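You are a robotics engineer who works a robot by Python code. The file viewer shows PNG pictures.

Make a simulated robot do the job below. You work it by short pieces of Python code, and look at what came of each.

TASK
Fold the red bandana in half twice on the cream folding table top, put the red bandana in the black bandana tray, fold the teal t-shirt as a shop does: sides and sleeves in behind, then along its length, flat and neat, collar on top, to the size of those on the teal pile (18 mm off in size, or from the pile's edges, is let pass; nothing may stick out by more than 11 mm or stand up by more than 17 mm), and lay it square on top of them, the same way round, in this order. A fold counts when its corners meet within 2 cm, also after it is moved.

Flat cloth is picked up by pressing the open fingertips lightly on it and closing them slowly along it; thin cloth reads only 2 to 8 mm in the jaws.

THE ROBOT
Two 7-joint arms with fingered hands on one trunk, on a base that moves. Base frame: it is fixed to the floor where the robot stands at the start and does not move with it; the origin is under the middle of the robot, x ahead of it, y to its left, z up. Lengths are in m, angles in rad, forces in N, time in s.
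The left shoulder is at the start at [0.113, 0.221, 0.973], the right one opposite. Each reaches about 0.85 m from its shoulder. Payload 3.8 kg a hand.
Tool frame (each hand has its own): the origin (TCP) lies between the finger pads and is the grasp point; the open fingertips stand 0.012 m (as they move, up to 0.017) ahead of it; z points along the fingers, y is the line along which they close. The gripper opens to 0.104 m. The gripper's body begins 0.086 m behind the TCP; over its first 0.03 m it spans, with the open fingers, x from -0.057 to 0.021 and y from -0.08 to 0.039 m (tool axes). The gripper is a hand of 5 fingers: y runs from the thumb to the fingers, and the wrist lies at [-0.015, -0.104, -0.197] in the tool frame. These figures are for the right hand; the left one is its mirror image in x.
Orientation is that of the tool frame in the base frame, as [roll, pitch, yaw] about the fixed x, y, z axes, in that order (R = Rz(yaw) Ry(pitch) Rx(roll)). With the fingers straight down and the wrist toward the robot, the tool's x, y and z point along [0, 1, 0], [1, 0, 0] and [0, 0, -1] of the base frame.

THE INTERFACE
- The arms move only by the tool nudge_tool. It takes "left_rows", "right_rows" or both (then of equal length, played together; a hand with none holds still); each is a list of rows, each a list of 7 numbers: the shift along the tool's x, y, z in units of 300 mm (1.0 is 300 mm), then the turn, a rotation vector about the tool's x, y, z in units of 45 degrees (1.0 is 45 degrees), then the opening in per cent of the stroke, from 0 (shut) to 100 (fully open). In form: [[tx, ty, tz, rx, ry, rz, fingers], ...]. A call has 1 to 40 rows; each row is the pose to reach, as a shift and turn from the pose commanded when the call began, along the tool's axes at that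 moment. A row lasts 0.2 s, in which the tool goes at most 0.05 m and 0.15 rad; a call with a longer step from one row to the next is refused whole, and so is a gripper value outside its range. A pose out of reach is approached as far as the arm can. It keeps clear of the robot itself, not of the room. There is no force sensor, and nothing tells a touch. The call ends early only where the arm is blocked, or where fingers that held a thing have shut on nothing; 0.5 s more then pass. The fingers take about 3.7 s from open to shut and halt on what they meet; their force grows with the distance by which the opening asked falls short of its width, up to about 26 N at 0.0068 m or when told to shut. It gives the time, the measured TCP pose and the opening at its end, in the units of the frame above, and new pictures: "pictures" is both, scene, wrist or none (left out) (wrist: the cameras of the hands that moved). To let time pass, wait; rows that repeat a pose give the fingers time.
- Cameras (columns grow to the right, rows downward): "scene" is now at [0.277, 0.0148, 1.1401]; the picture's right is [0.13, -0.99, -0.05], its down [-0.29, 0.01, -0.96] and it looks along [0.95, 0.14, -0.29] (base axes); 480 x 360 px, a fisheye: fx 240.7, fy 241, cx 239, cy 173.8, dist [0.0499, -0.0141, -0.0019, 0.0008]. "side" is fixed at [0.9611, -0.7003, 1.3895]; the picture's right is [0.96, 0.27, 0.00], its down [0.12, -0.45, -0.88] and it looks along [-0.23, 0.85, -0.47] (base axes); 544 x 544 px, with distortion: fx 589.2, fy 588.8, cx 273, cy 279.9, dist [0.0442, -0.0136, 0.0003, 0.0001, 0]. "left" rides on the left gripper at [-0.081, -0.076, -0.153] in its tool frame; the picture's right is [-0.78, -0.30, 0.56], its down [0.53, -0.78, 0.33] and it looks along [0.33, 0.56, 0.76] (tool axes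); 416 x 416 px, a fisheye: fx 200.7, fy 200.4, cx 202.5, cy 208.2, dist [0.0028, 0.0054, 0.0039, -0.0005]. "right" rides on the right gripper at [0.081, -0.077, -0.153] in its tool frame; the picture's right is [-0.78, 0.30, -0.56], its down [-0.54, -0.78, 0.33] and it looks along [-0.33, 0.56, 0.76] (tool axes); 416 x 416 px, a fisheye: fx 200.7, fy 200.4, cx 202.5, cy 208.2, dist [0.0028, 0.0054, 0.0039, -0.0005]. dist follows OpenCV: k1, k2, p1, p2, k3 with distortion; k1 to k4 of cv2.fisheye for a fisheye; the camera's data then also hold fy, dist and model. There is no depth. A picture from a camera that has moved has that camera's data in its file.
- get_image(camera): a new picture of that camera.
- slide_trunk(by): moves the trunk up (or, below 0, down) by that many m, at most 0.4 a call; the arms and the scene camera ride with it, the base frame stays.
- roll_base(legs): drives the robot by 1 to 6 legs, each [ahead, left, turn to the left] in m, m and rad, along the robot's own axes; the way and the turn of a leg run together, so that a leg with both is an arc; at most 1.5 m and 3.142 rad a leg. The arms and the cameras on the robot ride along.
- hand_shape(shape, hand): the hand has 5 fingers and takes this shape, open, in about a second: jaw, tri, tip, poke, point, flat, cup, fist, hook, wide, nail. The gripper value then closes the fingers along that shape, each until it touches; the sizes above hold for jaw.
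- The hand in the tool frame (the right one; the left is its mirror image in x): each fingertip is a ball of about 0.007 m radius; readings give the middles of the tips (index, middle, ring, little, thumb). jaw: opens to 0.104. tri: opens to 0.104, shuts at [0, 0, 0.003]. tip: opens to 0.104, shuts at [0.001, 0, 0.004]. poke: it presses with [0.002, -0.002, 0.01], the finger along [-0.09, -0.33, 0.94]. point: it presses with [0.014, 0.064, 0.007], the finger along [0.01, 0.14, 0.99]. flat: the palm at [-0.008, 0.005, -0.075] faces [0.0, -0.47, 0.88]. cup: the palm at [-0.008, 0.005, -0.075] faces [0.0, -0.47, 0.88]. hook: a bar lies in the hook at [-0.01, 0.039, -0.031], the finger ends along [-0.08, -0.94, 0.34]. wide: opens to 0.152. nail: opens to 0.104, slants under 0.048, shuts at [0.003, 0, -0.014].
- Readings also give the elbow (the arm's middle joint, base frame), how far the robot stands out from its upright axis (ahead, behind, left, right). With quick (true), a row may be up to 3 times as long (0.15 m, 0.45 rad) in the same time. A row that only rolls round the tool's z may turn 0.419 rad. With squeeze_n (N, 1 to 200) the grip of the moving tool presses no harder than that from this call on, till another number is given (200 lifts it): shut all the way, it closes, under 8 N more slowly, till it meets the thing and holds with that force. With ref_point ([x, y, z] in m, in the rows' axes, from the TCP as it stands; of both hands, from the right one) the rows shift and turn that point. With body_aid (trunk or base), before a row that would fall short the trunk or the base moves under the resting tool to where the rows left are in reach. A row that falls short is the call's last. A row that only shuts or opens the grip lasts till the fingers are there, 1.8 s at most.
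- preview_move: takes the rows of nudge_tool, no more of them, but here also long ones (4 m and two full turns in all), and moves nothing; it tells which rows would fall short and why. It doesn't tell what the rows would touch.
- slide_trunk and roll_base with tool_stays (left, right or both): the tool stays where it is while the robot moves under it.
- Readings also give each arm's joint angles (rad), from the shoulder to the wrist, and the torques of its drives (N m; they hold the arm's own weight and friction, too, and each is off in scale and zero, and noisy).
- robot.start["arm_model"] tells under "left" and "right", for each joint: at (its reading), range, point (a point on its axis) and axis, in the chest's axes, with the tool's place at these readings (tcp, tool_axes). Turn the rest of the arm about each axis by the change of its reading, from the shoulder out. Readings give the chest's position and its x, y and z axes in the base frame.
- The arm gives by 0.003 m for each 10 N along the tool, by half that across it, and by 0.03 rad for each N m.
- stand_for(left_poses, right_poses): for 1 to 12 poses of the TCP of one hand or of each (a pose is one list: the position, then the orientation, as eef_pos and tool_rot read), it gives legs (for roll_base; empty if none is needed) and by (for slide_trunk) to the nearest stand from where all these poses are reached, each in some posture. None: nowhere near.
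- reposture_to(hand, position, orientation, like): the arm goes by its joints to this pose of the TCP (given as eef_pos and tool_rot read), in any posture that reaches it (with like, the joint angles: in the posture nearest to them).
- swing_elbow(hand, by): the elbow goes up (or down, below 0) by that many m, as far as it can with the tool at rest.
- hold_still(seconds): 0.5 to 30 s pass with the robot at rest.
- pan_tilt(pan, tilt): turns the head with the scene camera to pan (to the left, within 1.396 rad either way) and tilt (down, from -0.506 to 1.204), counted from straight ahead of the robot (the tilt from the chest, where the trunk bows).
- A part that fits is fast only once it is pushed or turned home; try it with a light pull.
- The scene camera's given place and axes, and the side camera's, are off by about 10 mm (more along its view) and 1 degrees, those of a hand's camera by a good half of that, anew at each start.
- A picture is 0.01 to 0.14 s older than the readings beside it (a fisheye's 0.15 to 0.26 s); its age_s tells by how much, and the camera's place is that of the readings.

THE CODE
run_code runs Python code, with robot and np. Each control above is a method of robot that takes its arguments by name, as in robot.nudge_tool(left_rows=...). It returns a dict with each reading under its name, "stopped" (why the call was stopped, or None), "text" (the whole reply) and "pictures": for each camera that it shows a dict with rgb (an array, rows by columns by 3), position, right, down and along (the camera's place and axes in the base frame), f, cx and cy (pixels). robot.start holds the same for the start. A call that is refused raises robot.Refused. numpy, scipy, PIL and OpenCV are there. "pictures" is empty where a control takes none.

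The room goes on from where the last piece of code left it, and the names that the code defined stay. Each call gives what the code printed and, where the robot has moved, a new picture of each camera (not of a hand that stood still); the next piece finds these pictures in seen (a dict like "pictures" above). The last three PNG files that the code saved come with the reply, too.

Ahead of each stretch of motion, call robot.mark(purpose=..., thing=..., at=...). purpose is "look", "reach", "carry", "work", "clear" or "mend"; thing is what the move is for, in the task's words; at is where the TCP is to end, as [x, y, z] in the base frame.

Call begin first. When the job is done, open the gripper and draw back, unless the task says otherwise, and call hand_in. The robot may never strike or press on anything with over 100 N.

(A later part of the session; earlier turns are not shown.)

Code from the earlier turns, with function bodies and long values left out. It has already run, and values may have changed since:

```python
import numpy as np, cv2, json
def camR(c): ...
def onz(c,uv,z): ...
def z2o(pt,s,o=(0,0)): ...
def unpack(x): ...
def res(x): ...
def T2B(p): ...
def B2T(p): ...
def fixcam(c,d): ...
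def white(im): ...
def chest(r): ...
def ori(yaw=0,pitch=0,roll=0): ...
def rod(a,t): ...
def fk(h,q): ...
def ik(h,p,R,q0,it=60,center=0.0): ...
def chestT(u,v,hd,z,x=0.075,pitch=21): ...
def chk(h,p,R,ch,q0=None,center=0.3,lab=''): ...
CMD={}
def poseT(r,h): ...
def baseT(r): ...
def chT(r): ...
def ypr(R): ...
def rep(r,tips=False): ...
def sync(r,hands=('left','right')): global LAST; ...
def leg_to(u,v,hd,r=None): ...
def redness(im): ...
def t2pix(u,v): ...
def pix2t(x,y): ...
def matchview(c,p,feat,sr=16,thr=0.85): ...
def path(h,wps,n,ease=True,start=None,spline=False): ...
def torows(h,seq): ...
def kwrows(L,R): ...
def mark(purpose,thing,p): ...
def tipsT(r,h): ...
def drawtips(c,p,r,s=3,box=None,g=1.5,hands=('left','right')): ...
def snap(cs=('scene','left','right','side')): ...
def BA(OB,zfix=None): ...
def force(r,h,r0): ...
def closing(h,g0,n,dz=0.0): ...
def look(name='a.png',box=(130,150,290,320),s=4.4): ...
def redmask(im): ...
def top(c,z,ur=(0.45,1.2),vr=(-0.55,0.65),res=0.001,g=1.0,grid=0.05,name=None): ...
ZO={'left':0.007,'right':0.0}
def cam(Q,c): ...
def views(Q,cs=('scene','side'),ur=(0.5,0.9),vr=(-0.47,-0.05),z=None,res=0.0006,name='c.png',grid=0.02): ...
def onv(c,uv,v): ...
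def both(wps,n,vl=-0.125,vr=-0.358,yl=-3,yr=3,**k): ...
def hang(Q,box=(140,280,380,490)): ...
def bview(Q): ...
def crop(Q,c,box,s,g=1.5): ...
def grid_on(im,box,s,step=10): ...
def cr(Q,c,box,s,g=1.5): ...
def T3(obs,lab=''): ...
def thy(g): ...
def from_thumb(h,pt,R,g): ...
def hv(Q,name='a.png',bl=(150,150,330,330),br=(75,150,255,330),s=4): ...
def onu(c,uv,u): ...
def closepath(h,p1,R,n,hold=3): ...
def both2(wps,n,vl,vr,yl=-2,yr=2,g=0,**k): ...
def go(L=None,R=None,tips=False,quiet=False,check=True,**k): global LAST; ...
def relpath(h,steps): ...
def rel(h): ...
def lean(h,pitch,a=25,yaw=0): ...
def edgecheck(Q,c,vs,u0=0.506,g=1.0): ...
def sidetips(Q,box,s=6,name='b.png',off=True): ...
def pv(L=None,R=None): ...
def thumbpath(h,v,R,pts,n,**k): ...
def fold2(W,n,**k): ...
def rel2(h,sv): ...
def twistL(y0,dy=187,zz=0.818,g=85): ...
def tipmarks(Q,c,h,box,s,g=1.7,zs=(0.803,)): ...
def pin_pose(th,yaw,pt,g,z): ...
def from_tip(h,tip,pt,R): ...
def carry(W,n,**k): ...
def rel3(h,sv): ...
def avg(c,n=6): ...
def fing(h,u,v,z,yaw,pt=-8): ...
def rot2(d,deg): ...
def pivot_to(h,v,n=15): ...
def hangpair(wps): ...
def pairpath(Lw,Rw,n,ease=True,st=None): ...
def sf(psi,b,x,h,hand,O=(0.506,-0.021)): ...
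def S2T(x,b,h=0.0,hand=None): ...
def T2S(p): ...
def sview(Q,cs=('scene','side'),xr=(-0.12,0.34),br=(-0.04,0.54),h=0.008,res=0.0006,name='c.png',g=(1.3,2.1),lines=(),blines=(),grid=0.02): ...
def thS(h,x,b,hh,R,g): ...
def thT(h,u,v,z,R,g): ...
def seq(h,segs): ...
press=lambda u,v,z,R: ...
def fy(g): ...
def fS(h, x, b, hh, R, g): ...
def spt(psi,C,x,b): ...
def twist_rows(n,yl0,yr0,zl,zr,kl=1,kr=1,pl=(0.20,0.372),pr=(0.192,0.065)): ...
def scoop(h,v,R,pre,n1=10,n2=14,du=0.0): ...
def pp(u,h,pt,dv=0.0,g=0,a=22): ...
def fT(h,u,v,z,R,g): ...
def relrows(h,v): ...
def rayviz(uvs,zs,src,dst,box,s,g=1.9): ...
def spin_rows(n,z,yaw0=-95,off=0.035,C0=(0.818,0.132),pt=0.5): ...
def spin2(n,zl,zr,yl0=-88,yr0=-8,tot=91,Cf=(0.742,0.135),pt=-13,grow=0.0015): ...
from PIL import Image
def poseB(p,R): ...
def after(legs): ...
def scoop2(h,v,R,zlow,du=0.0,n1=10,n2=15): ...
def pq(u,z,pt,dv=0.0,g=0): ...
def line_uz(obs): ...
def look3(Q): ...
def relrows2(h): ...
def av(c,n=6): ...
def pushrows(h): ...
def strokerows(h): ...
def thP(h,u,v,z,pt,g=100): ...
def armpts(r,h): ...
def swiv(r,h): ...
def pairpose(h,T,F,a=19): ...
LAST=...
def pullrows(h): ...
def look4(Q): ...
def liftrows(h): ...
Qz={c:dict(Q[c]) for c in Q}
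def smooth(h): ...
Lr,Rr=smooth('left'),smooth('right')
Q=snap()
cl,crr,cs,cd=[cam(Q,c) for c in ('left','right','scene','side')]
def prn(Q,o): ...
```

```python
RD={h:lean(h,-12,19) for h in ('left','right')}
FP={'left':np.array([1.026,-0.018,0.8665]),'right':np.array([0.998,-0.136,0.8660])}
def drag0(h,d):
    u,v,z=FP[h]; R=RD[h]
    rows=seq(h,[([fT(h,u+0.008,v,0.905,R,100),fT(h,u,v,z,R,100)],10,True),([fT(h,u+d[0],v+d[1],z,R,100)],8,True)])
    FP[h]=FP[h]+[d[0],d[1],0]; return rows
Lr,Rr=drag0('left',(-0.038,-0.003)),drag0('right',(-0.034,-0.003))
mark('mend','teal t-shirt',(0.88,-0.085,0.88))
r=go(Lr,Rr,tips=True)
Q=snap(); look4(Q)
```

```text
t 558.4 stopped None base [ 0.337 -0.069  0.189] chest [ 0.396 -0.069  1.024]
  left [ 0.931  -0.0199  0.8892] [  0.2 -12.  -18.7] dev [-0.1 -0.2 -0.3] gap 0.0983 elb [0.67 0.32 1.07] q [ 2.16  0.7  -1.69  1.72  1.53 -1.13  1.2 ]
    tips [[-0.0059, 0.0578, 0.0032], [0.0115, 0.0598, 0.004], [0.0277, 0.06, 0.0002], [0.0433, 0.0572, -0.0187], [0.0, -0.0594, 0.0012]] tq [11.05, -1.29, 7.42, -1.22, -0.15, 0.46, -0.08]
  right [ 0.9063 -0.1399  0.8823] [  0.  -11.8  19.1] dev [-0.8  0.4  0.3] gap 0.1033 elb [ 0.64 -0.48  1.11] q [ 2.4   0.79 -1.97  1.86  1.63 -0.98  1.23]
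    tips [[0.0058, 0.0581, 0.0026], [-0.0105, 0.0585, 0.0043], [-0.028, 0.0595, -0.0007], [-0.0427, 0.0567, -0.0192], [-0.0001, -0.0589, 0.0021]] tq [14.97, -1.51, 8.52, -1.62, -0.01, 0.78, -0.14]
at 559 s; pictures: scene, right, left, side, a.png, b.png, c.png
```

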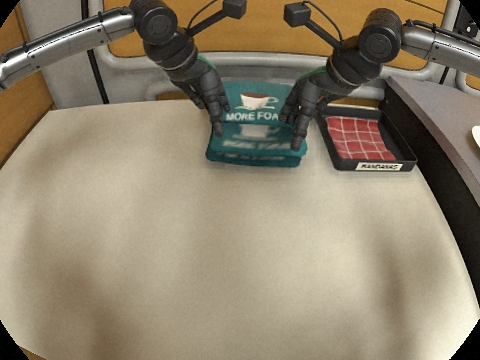

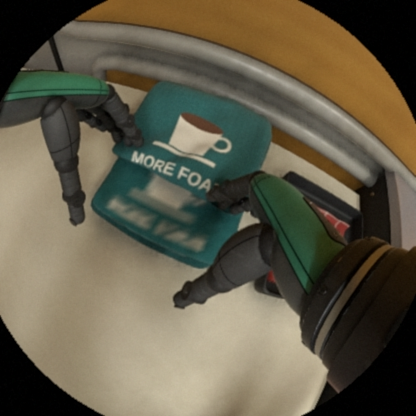

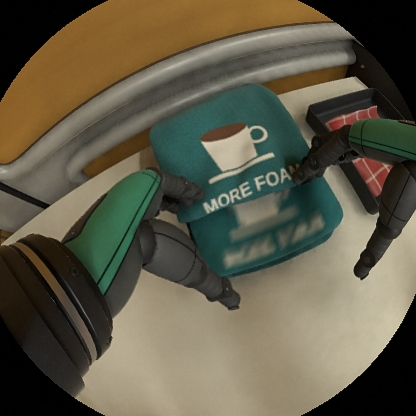

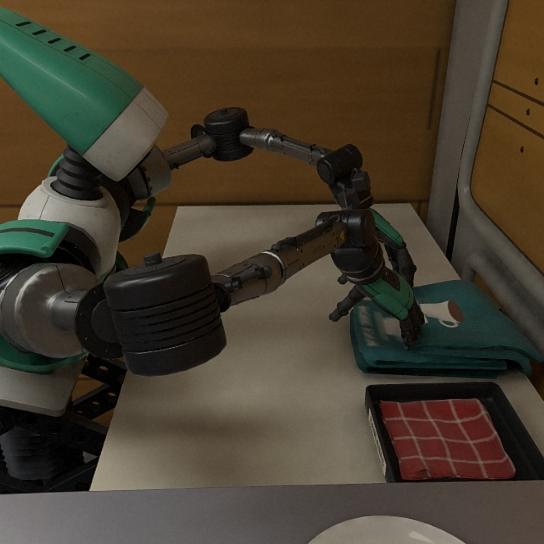

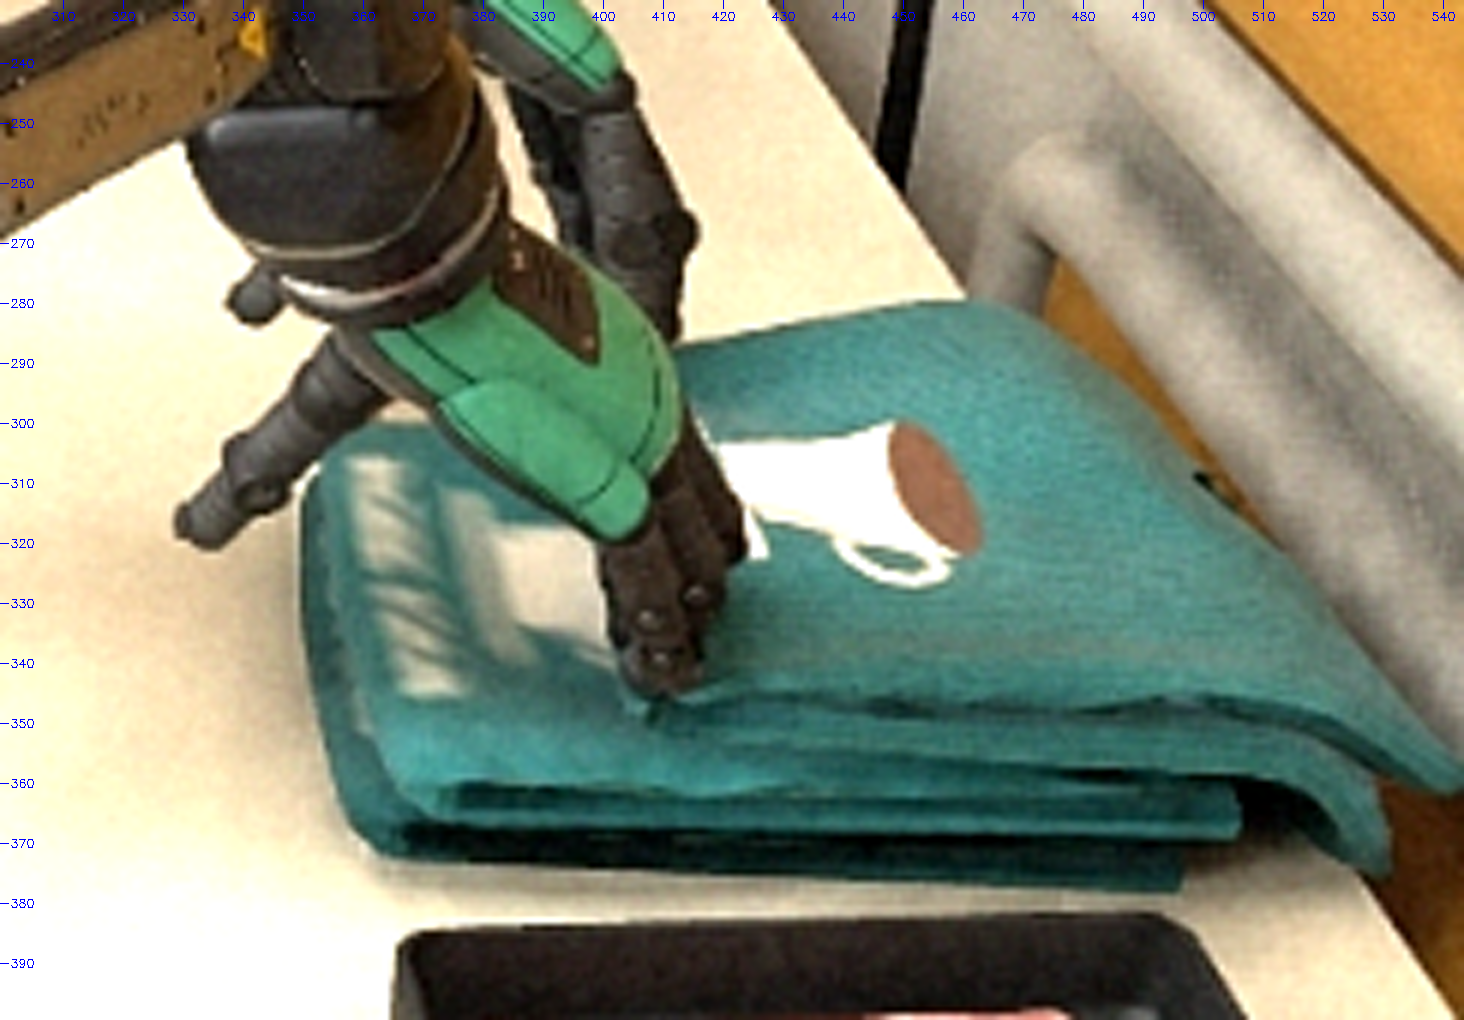

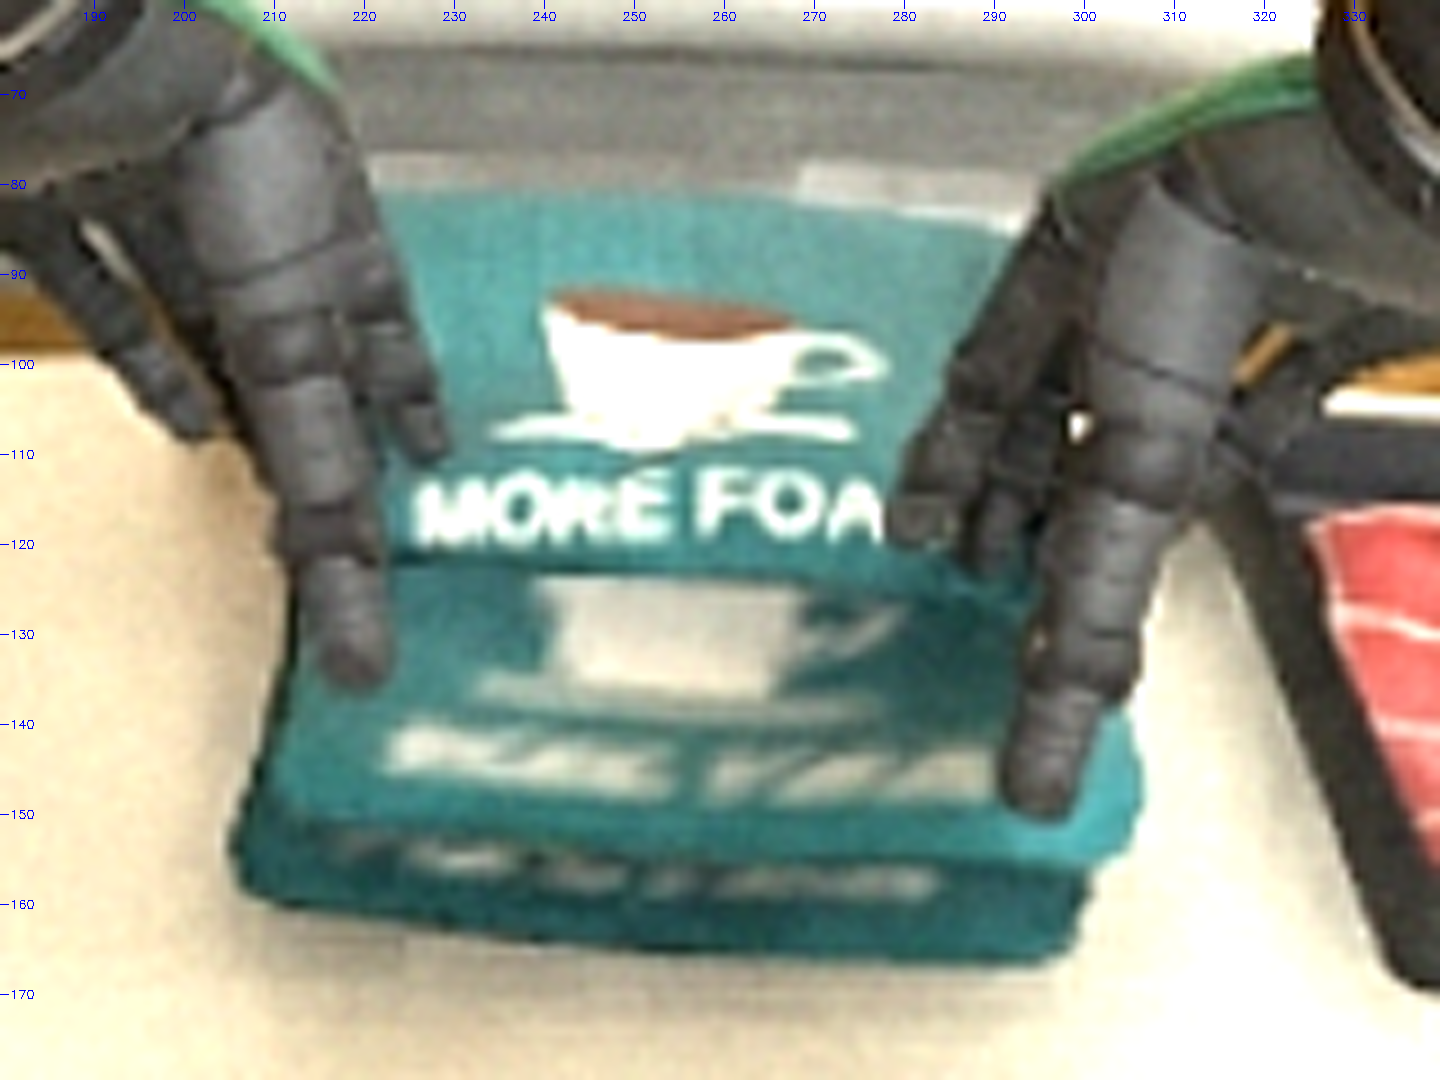

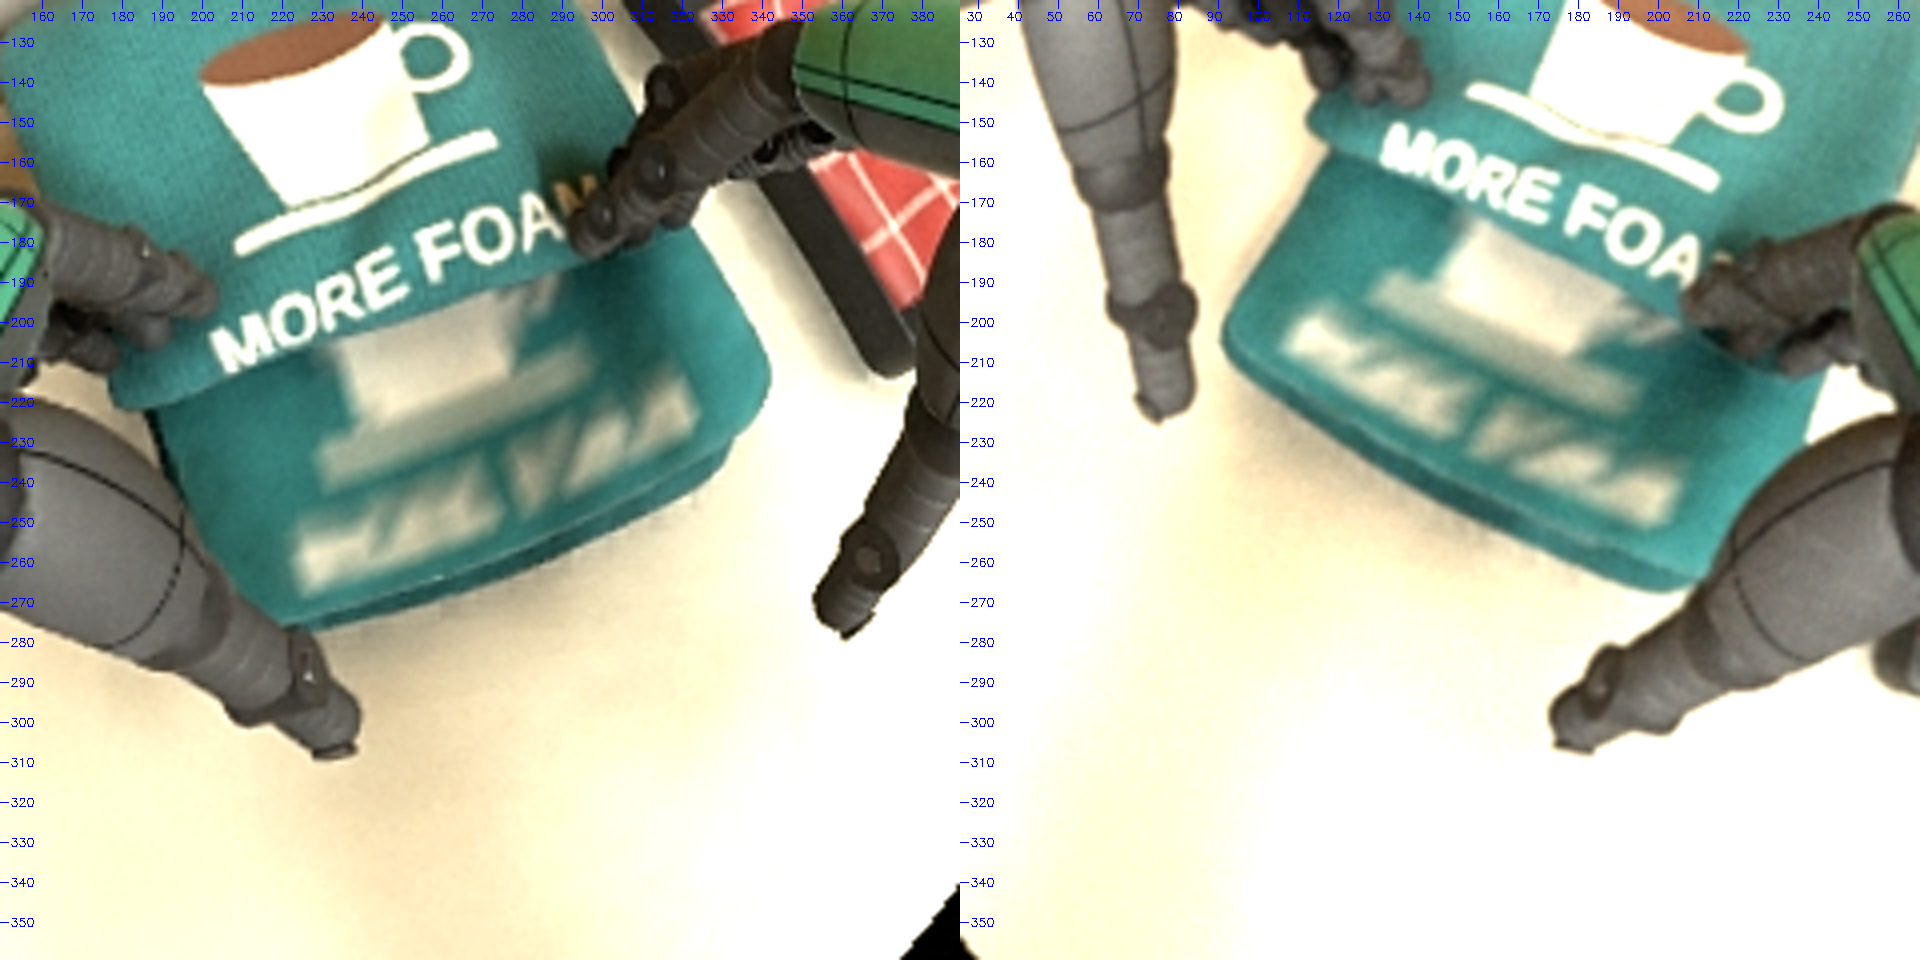

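```python
Image.fromarray(np.hstack([cr(Q,'left',(140,70,340,250),5,2.2),cr(Q,'right',(90,60,290,240),5,2.4)])).save('a.png')
M=prn(Q,{'cup L':dict(l=(199.5,139),s=(240,94.3),d=(449,300)),'cup R':dict(l=(245,123.5),r=(223,130.5),s=(268.5,96),d=(460,321.5)),
 'saucer L':dict(l=(208.5,181.5),r=(152.5,141.5),s=(234.5,107.5)),'saucer R':dict(l=(273,154),r=(214.5,165.5),d=(426.5,322),s=(274.5,107.5)),
 'M bottom L':dict(l=(206,213),r=(130.5,160),s=(226,120)),
 'spine L':dict(l=(177,218),r=(112,150)),'spine R':dict(d=(405,346),r=(232,213))})
for uv in [(544,358),(531,375),(405,346)]: print(uv,np.round(onv(cd,uv,-0.187),4))
cl,crr,cs,cd=[cam(Q,c) for c in ('left','right','scene','side')]
for uv in [(225,122),(255,122.5),(280,125),(292,127)]: print('mine',uv,B2T(onz(cs,uv,0.845)).round(4))
for h in ('left','right'): print((tipsT(LAST,h)-[0,0,ZO[h]]).round(4))
```

```text
cup L [ 1.0579 -0.0511  0.8676] [array([-2. , -0.1]), array([ 0.7, -0.9]), array([-1.2,  1.4])]
cup R [ 1.0591 -0.1158  0.8652] [array([-1.6, -2.7]), array([-2.4,  3.7]), array([ 0.5, -1.3]), array([-0.1,  0.6])]
saucer L [ 0.9992 -0.0404  0.8661] [array([-2. , -1.6]), array([-1. ,  2.3]), array([ 0.7, -0.3])]
saucer R [ 0.9993 -0.1231  0.8689] [array([-1.1, -3. ]), array([-1.9,  1.7]), array([-1.1,  1. ]), array([ 0.3, -0.8])]
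M bottom L [ 0.9699 -0.0238  0.854 ] [array([-1.8, -1.3]), array([-0.8,  2. ]), array([ 0.6, -0.3])]
spine L [0.9764 0.0082 0.8538] [array([-0. , -0.3]), array([-0.2,  0.2])]
spine R [ 0.9582 -0.1665  0.8541] [array([ 0.7, -0.3]), array([-0.4,  0.9])]
(544, 358) [ 1.1723 -0.187   0.8413]
(531, 375) [ 1.1585 -0.187   0.8086]
(405, 346) [ 0.9509 -0.187   0.8676]
mine (225, 122) [ 0.9747 -0.0198  0.845 ]
mine (255, 122.5) [ 0.974  -0.0817  0.845 ]
mine (280, 125) [ 0.9672 -0.1329  0.845 ]
mine (292, 127) [ 0.9615 -0.1572  0.845 ]
[[ 0.9873 -0.0263  0.869 ]
 [ 0.9879 -0.0101  0.8624]
 [ 0.9877  0.0065  0.8608]
 [ 0.9876  0.0273  0.874 ]
 [ 0.8726 -0.0204  0.8935]]
[[ 0.9631 -0.1335  0.8699]
 [ 0.962  -0.1484  0.863 ]
 [ 0.9628 -0.1666  0.8618]
 [ 0.9627 -0.1865  0.8748]
 [ 0.8482 -0.1393  0.8924]]
at 559 s; pictures: a.png
```

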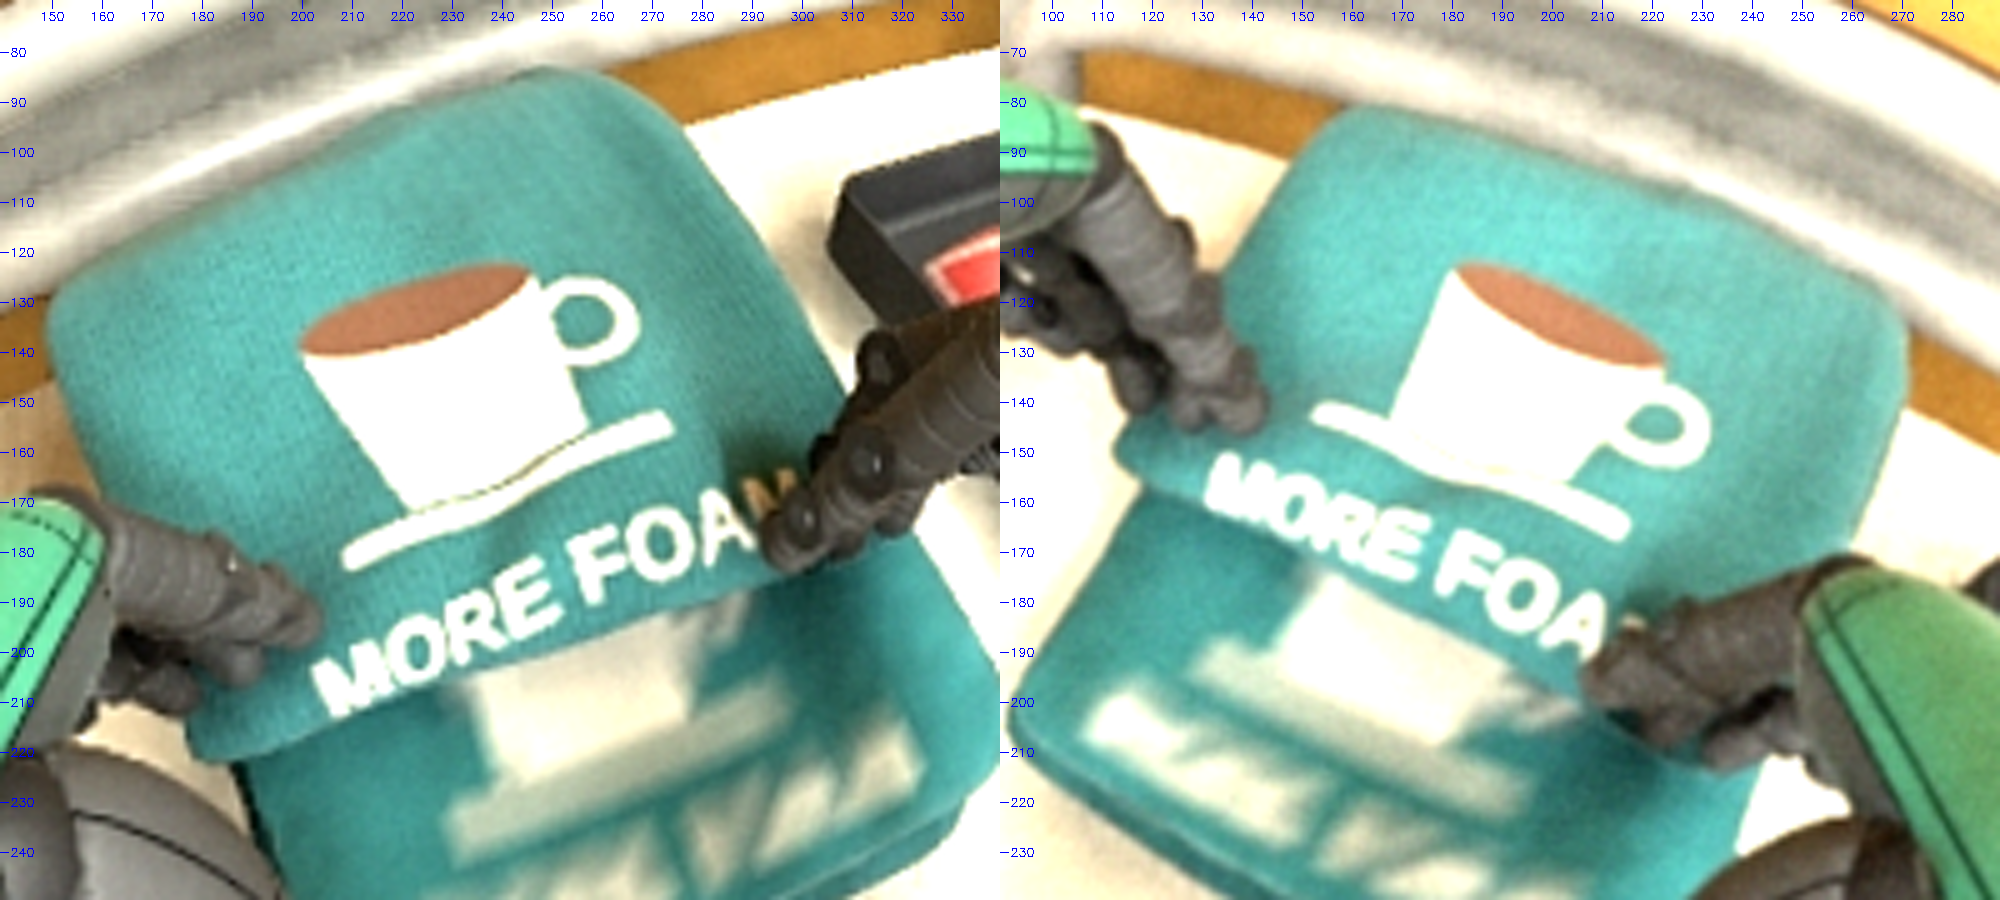

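```python
def pinP(h,u,v,g,zf=0.8560,zt_=0.846,a=19,pt=None):
    gap=0.015+0.104*g/100
    pt=min(28,np.degrees(np.arcsin(min(1,(zf-zt_+0.001)/gap)))) if pt is None else pt
    return fT(h,u,v,zf,lean(h,pt,a),g)
PIN={'left':(0.997,-0.022),'right':(0.986,-0.139)}
def pinchrows(h):
    u,v=PIN[h]; u0,v0,_=FP[h]
    a=seq(h,[([fT(h,u0+0.002,v0,0.884,lean(h,-8,19),92)],3,False),([pinP(h,u,v,45,0.880,0.862)],9,False),([pinP(h,u,v,42)],4,True)])
    return a+[list(pinP(h,u,v,g)) for g in (37,32,27,22,17,12,7)]+[[pinP(h,u,v,6)[0],pinP(h,u,v,6)[1],0.0]]*3
Lr,Rr=pinchrows('left'),pinchrows('right')
r=go(Lr,Rr,tips=True,squeeze_n=12)
for h in ('left','right'): print((tipsT(LAST,h)-[0,0,ZO[h]]).round(4))
Q=snap(); look4(Q)
```

```text
t 566.0 stopped None base [ 0.337 -0.069  0.189] chest [ 0.394 -0.069  1.025]
  left [ 0.9848 -0.0203  0.8662] [ -0.1  28.3 -18.7] dev [-1.5  0.4  4.6] gap 0.0095 elb [0.65 0.34 1.03] q [ 1.99  0.8  -1.79  1.99  0.38 -0.88  1.76]
    tips [[-0.0046, 0.0102, 0.0022], [0.0111, 0.0122, 0.0034], [0.0278, 0.009, -0.0001], [0.0419, 0.0093, -0.0115], [-0.0012, -0.0067, 0.0012]] tq [8.0, -0.46, 4.72, -0.03, 0.13, 0.02, -0.03]
  right [ 0.9736 -0.1398  0.8598] [ 0.4 28.5 18.7] dev [-1.7  0.5  5.2] gap 0.0081 elb [ 0.64 -0.49  1.06] q [ 2.18  0.86 -2.03  2.06  0.33 -0.81  1.92]
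    tips [[0.0063, 0.0079, 0.003], [-0.0109, 0.0123, 0.0028], [-0.0284, 0.0095, 0.0001], [-0.0426, 0.0087, -0.0121], [0.0011, -0.0062, 0.0016]] tq [10.4, -0.28, 3.9, -0.44, 0.28, -0.06, -0.03]
[[ 0.9941 -0.0254  0.8635]
 [ 0.9988 -0.0109  0.859 ]
 [ 0.9969  0.006   0.8557]
 [ 0.9942  0.023   0.8614]
 [ 0.9792 -0.0218  0.8554]]
[[ 0.9809 -0.1328  0.8628]
 [ 0.9874 -0.1491  0.8603]
 [ 0.9865 -0.1665  0.8563]
 [ 0.9826 -0.1839  0.862 ]
 [ 0.9687 -0.1382  0.8558]]
at 566 s; pictures: scene, right, left, side, a.png, b.png, c.png
```

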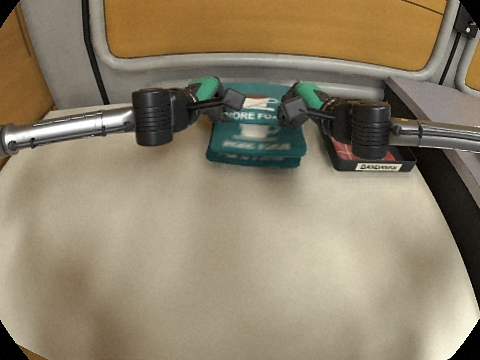

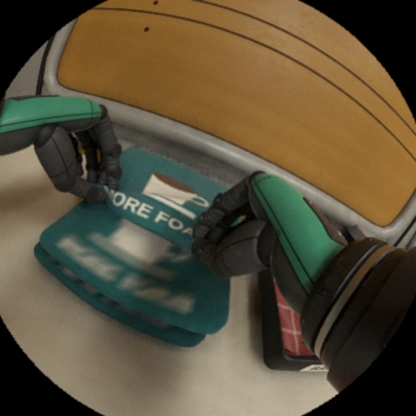

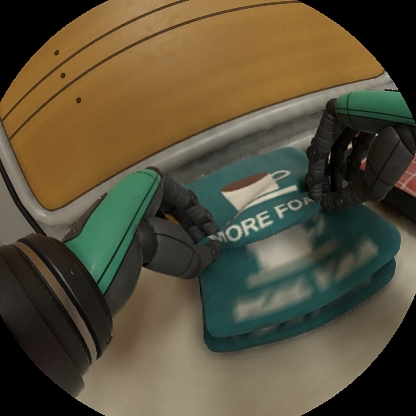

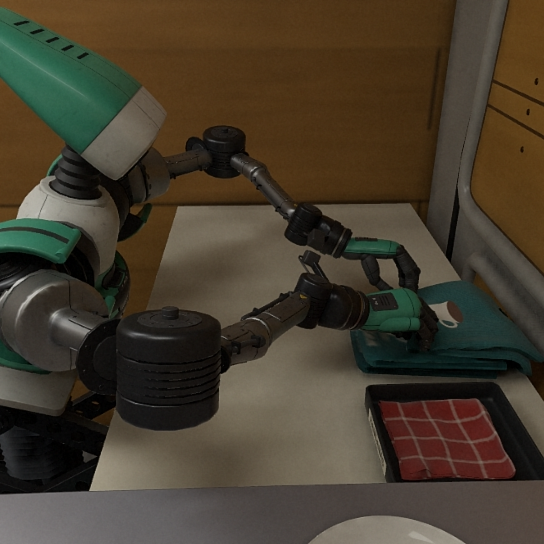

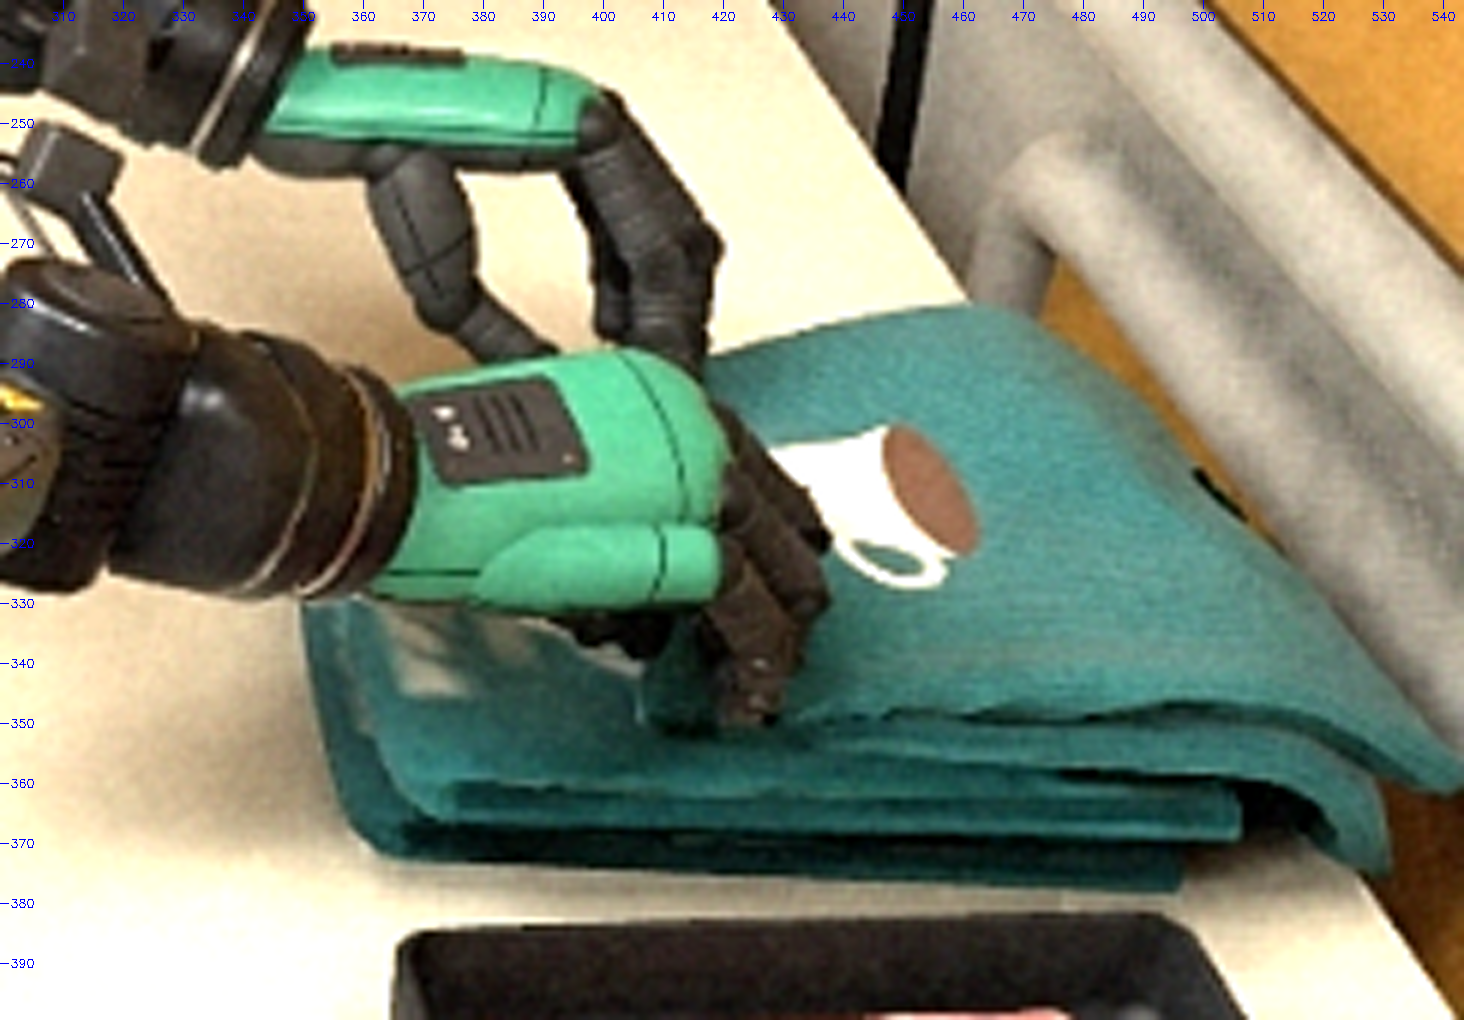

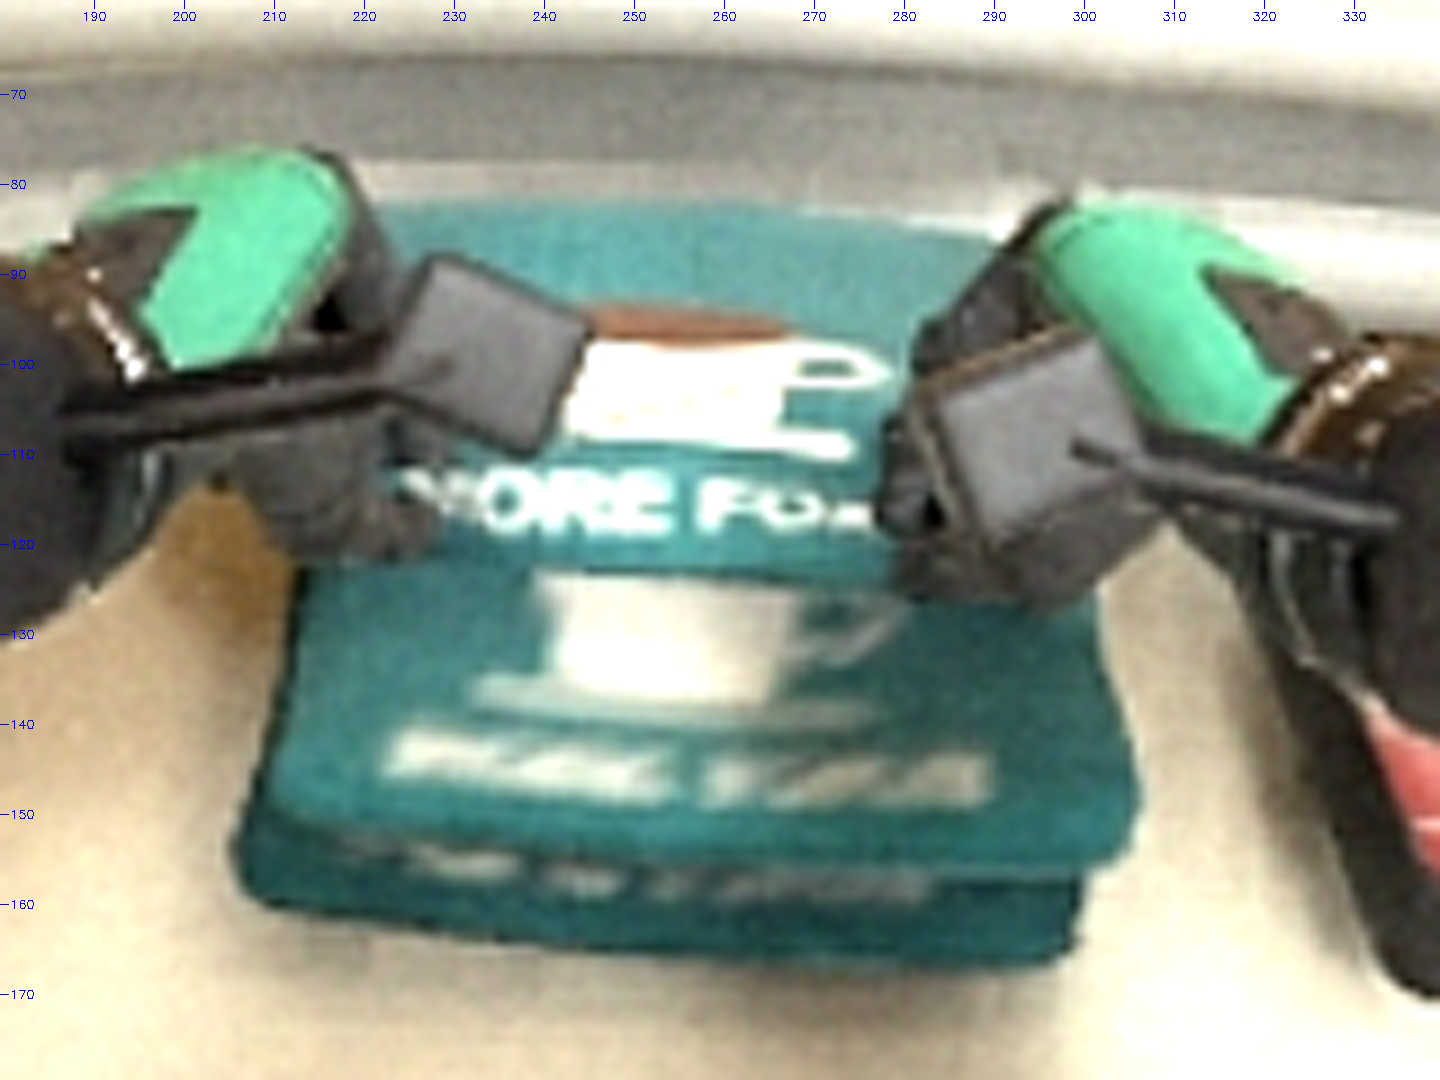

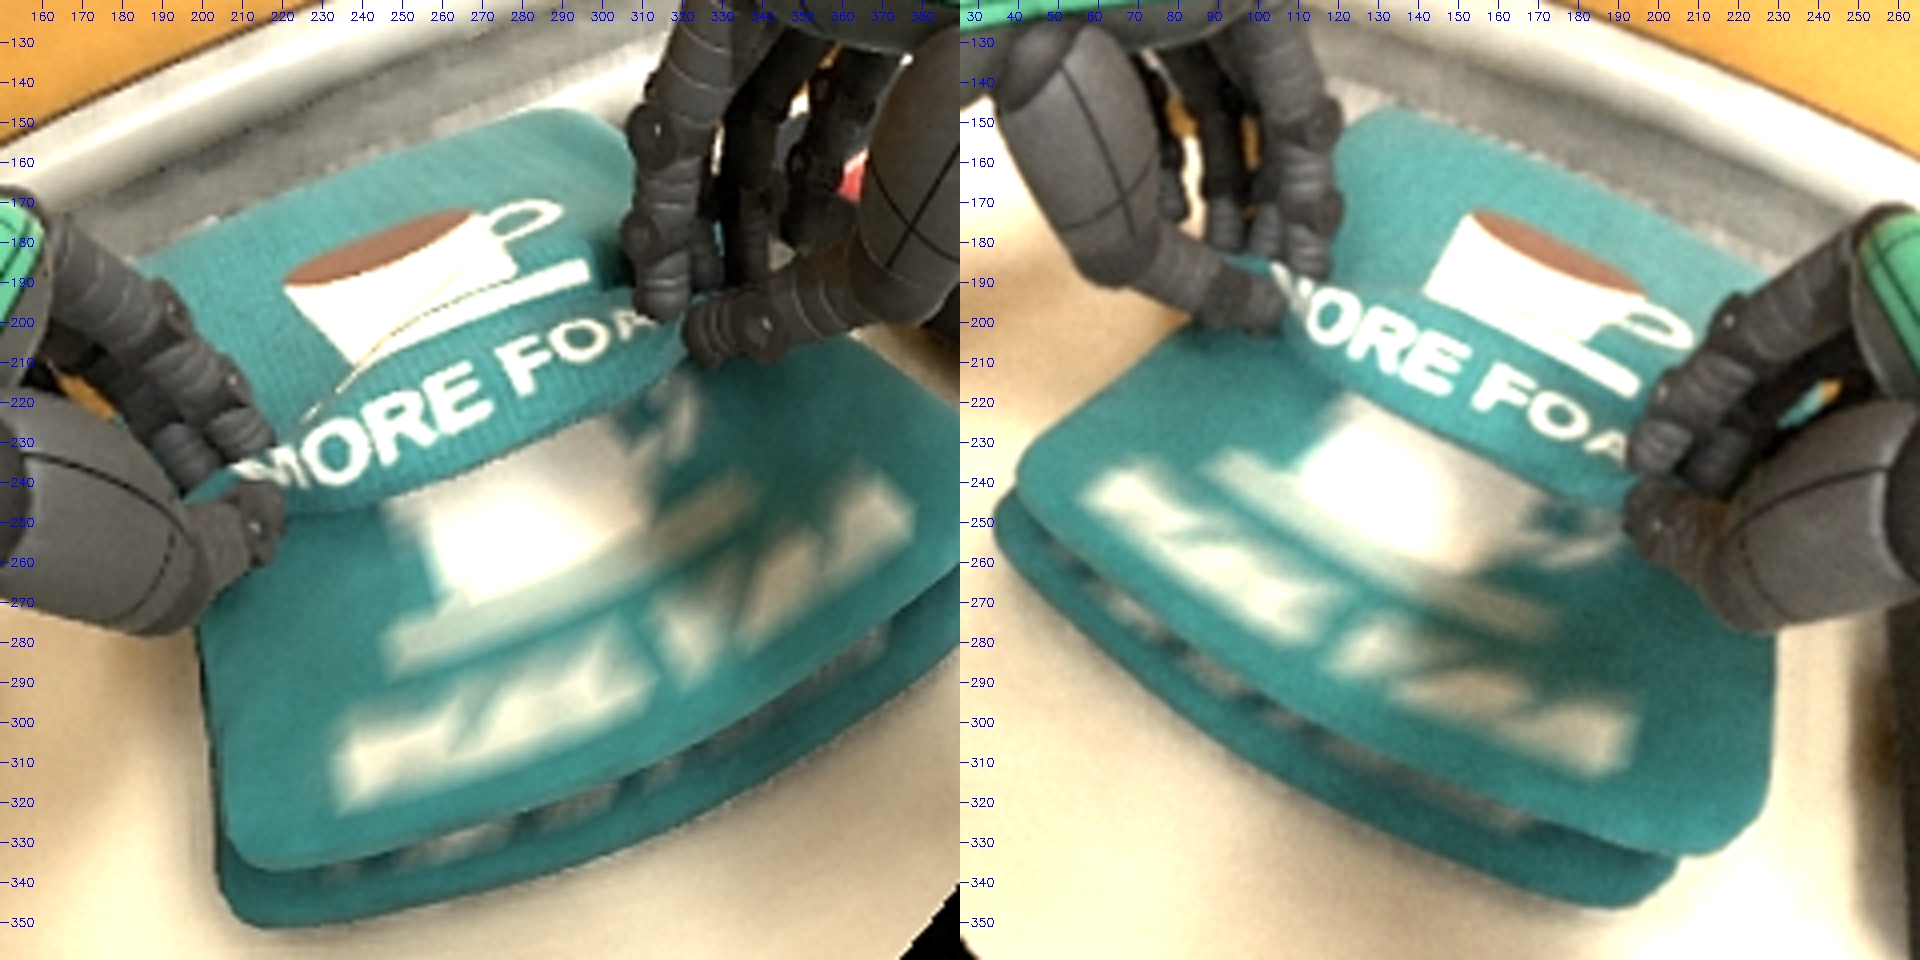

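```python
G0={h:[CMD[h][0].copy(),CMD[h][1].copy()] for h in ('left','right')}
def gp(h,du,dv,dz): return (G0[h][0]+[du,dv,dz],G0[h][1],0)
Lr=path('left',[gp('left',-0.001,0,0.010),gp('left',-0.012,-0.001,0.013),gp('left',-0.062,-0.004,0.012)],16)
Rr=path('right',[gp('right',-0.001,0,0.010),gp('right',-0.012,-0.001,0.013),gp('right',-0.062,-0.004,0.012)],16)
r=go(Lr,Rr,tips=True)
Q=snap(); look4(Q)
```

```text
t 569.7 stopped None base [ 0.337 -0.069  0.189] chest [ 0.396 -0.069  1.023]
  left [ 0.924  -0.0245  0.8732] [  0.   27.9 -18.8] dev [-0.3  0.2 -0.4] gap 0.0083 elb [0.64 0.36 1.03] q [ 2.01  0.88 -1.78  2.22  0.38 -1.03  1.8 ]
    tips [[-0.0056, 0.0089, 0.0037], [0.0114, 0.0111, 0.0044], [0.0286, 0.0064, -0.0003], [0.0413, 0.0082, -0.0115], [-0.0008, -0.008, 0.0025]] tq [8.91, 0.12, 6.93, 0.27, -0.9, 0.15, -0.01]
  right [ 0.9125 -0.1438  0.8666] [ 0.1 28.  19. ] dev [-0.8  0.5  0. ] gap 0.0037 elb [ 0.61 -0.52  1.06] q [ 2.24  0.98 -2.04  2.3   0.33 -0.94  1.92]
    tips [[0.006, 0.0075, 0.0045], [-0.0105, 0.008, 0.0028], [-0.0273, 0.0077, -0.0005], [-0.0422, 0.006, -0.0126], [-0.0003, -0.005, 0.0012]] tq [12.76, -1.91, 7.97, 0.01, -0.53, 0.34, -0.09]
at 570 s; pictures: scene, right, left, side, a.png, b.png, c.png
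```

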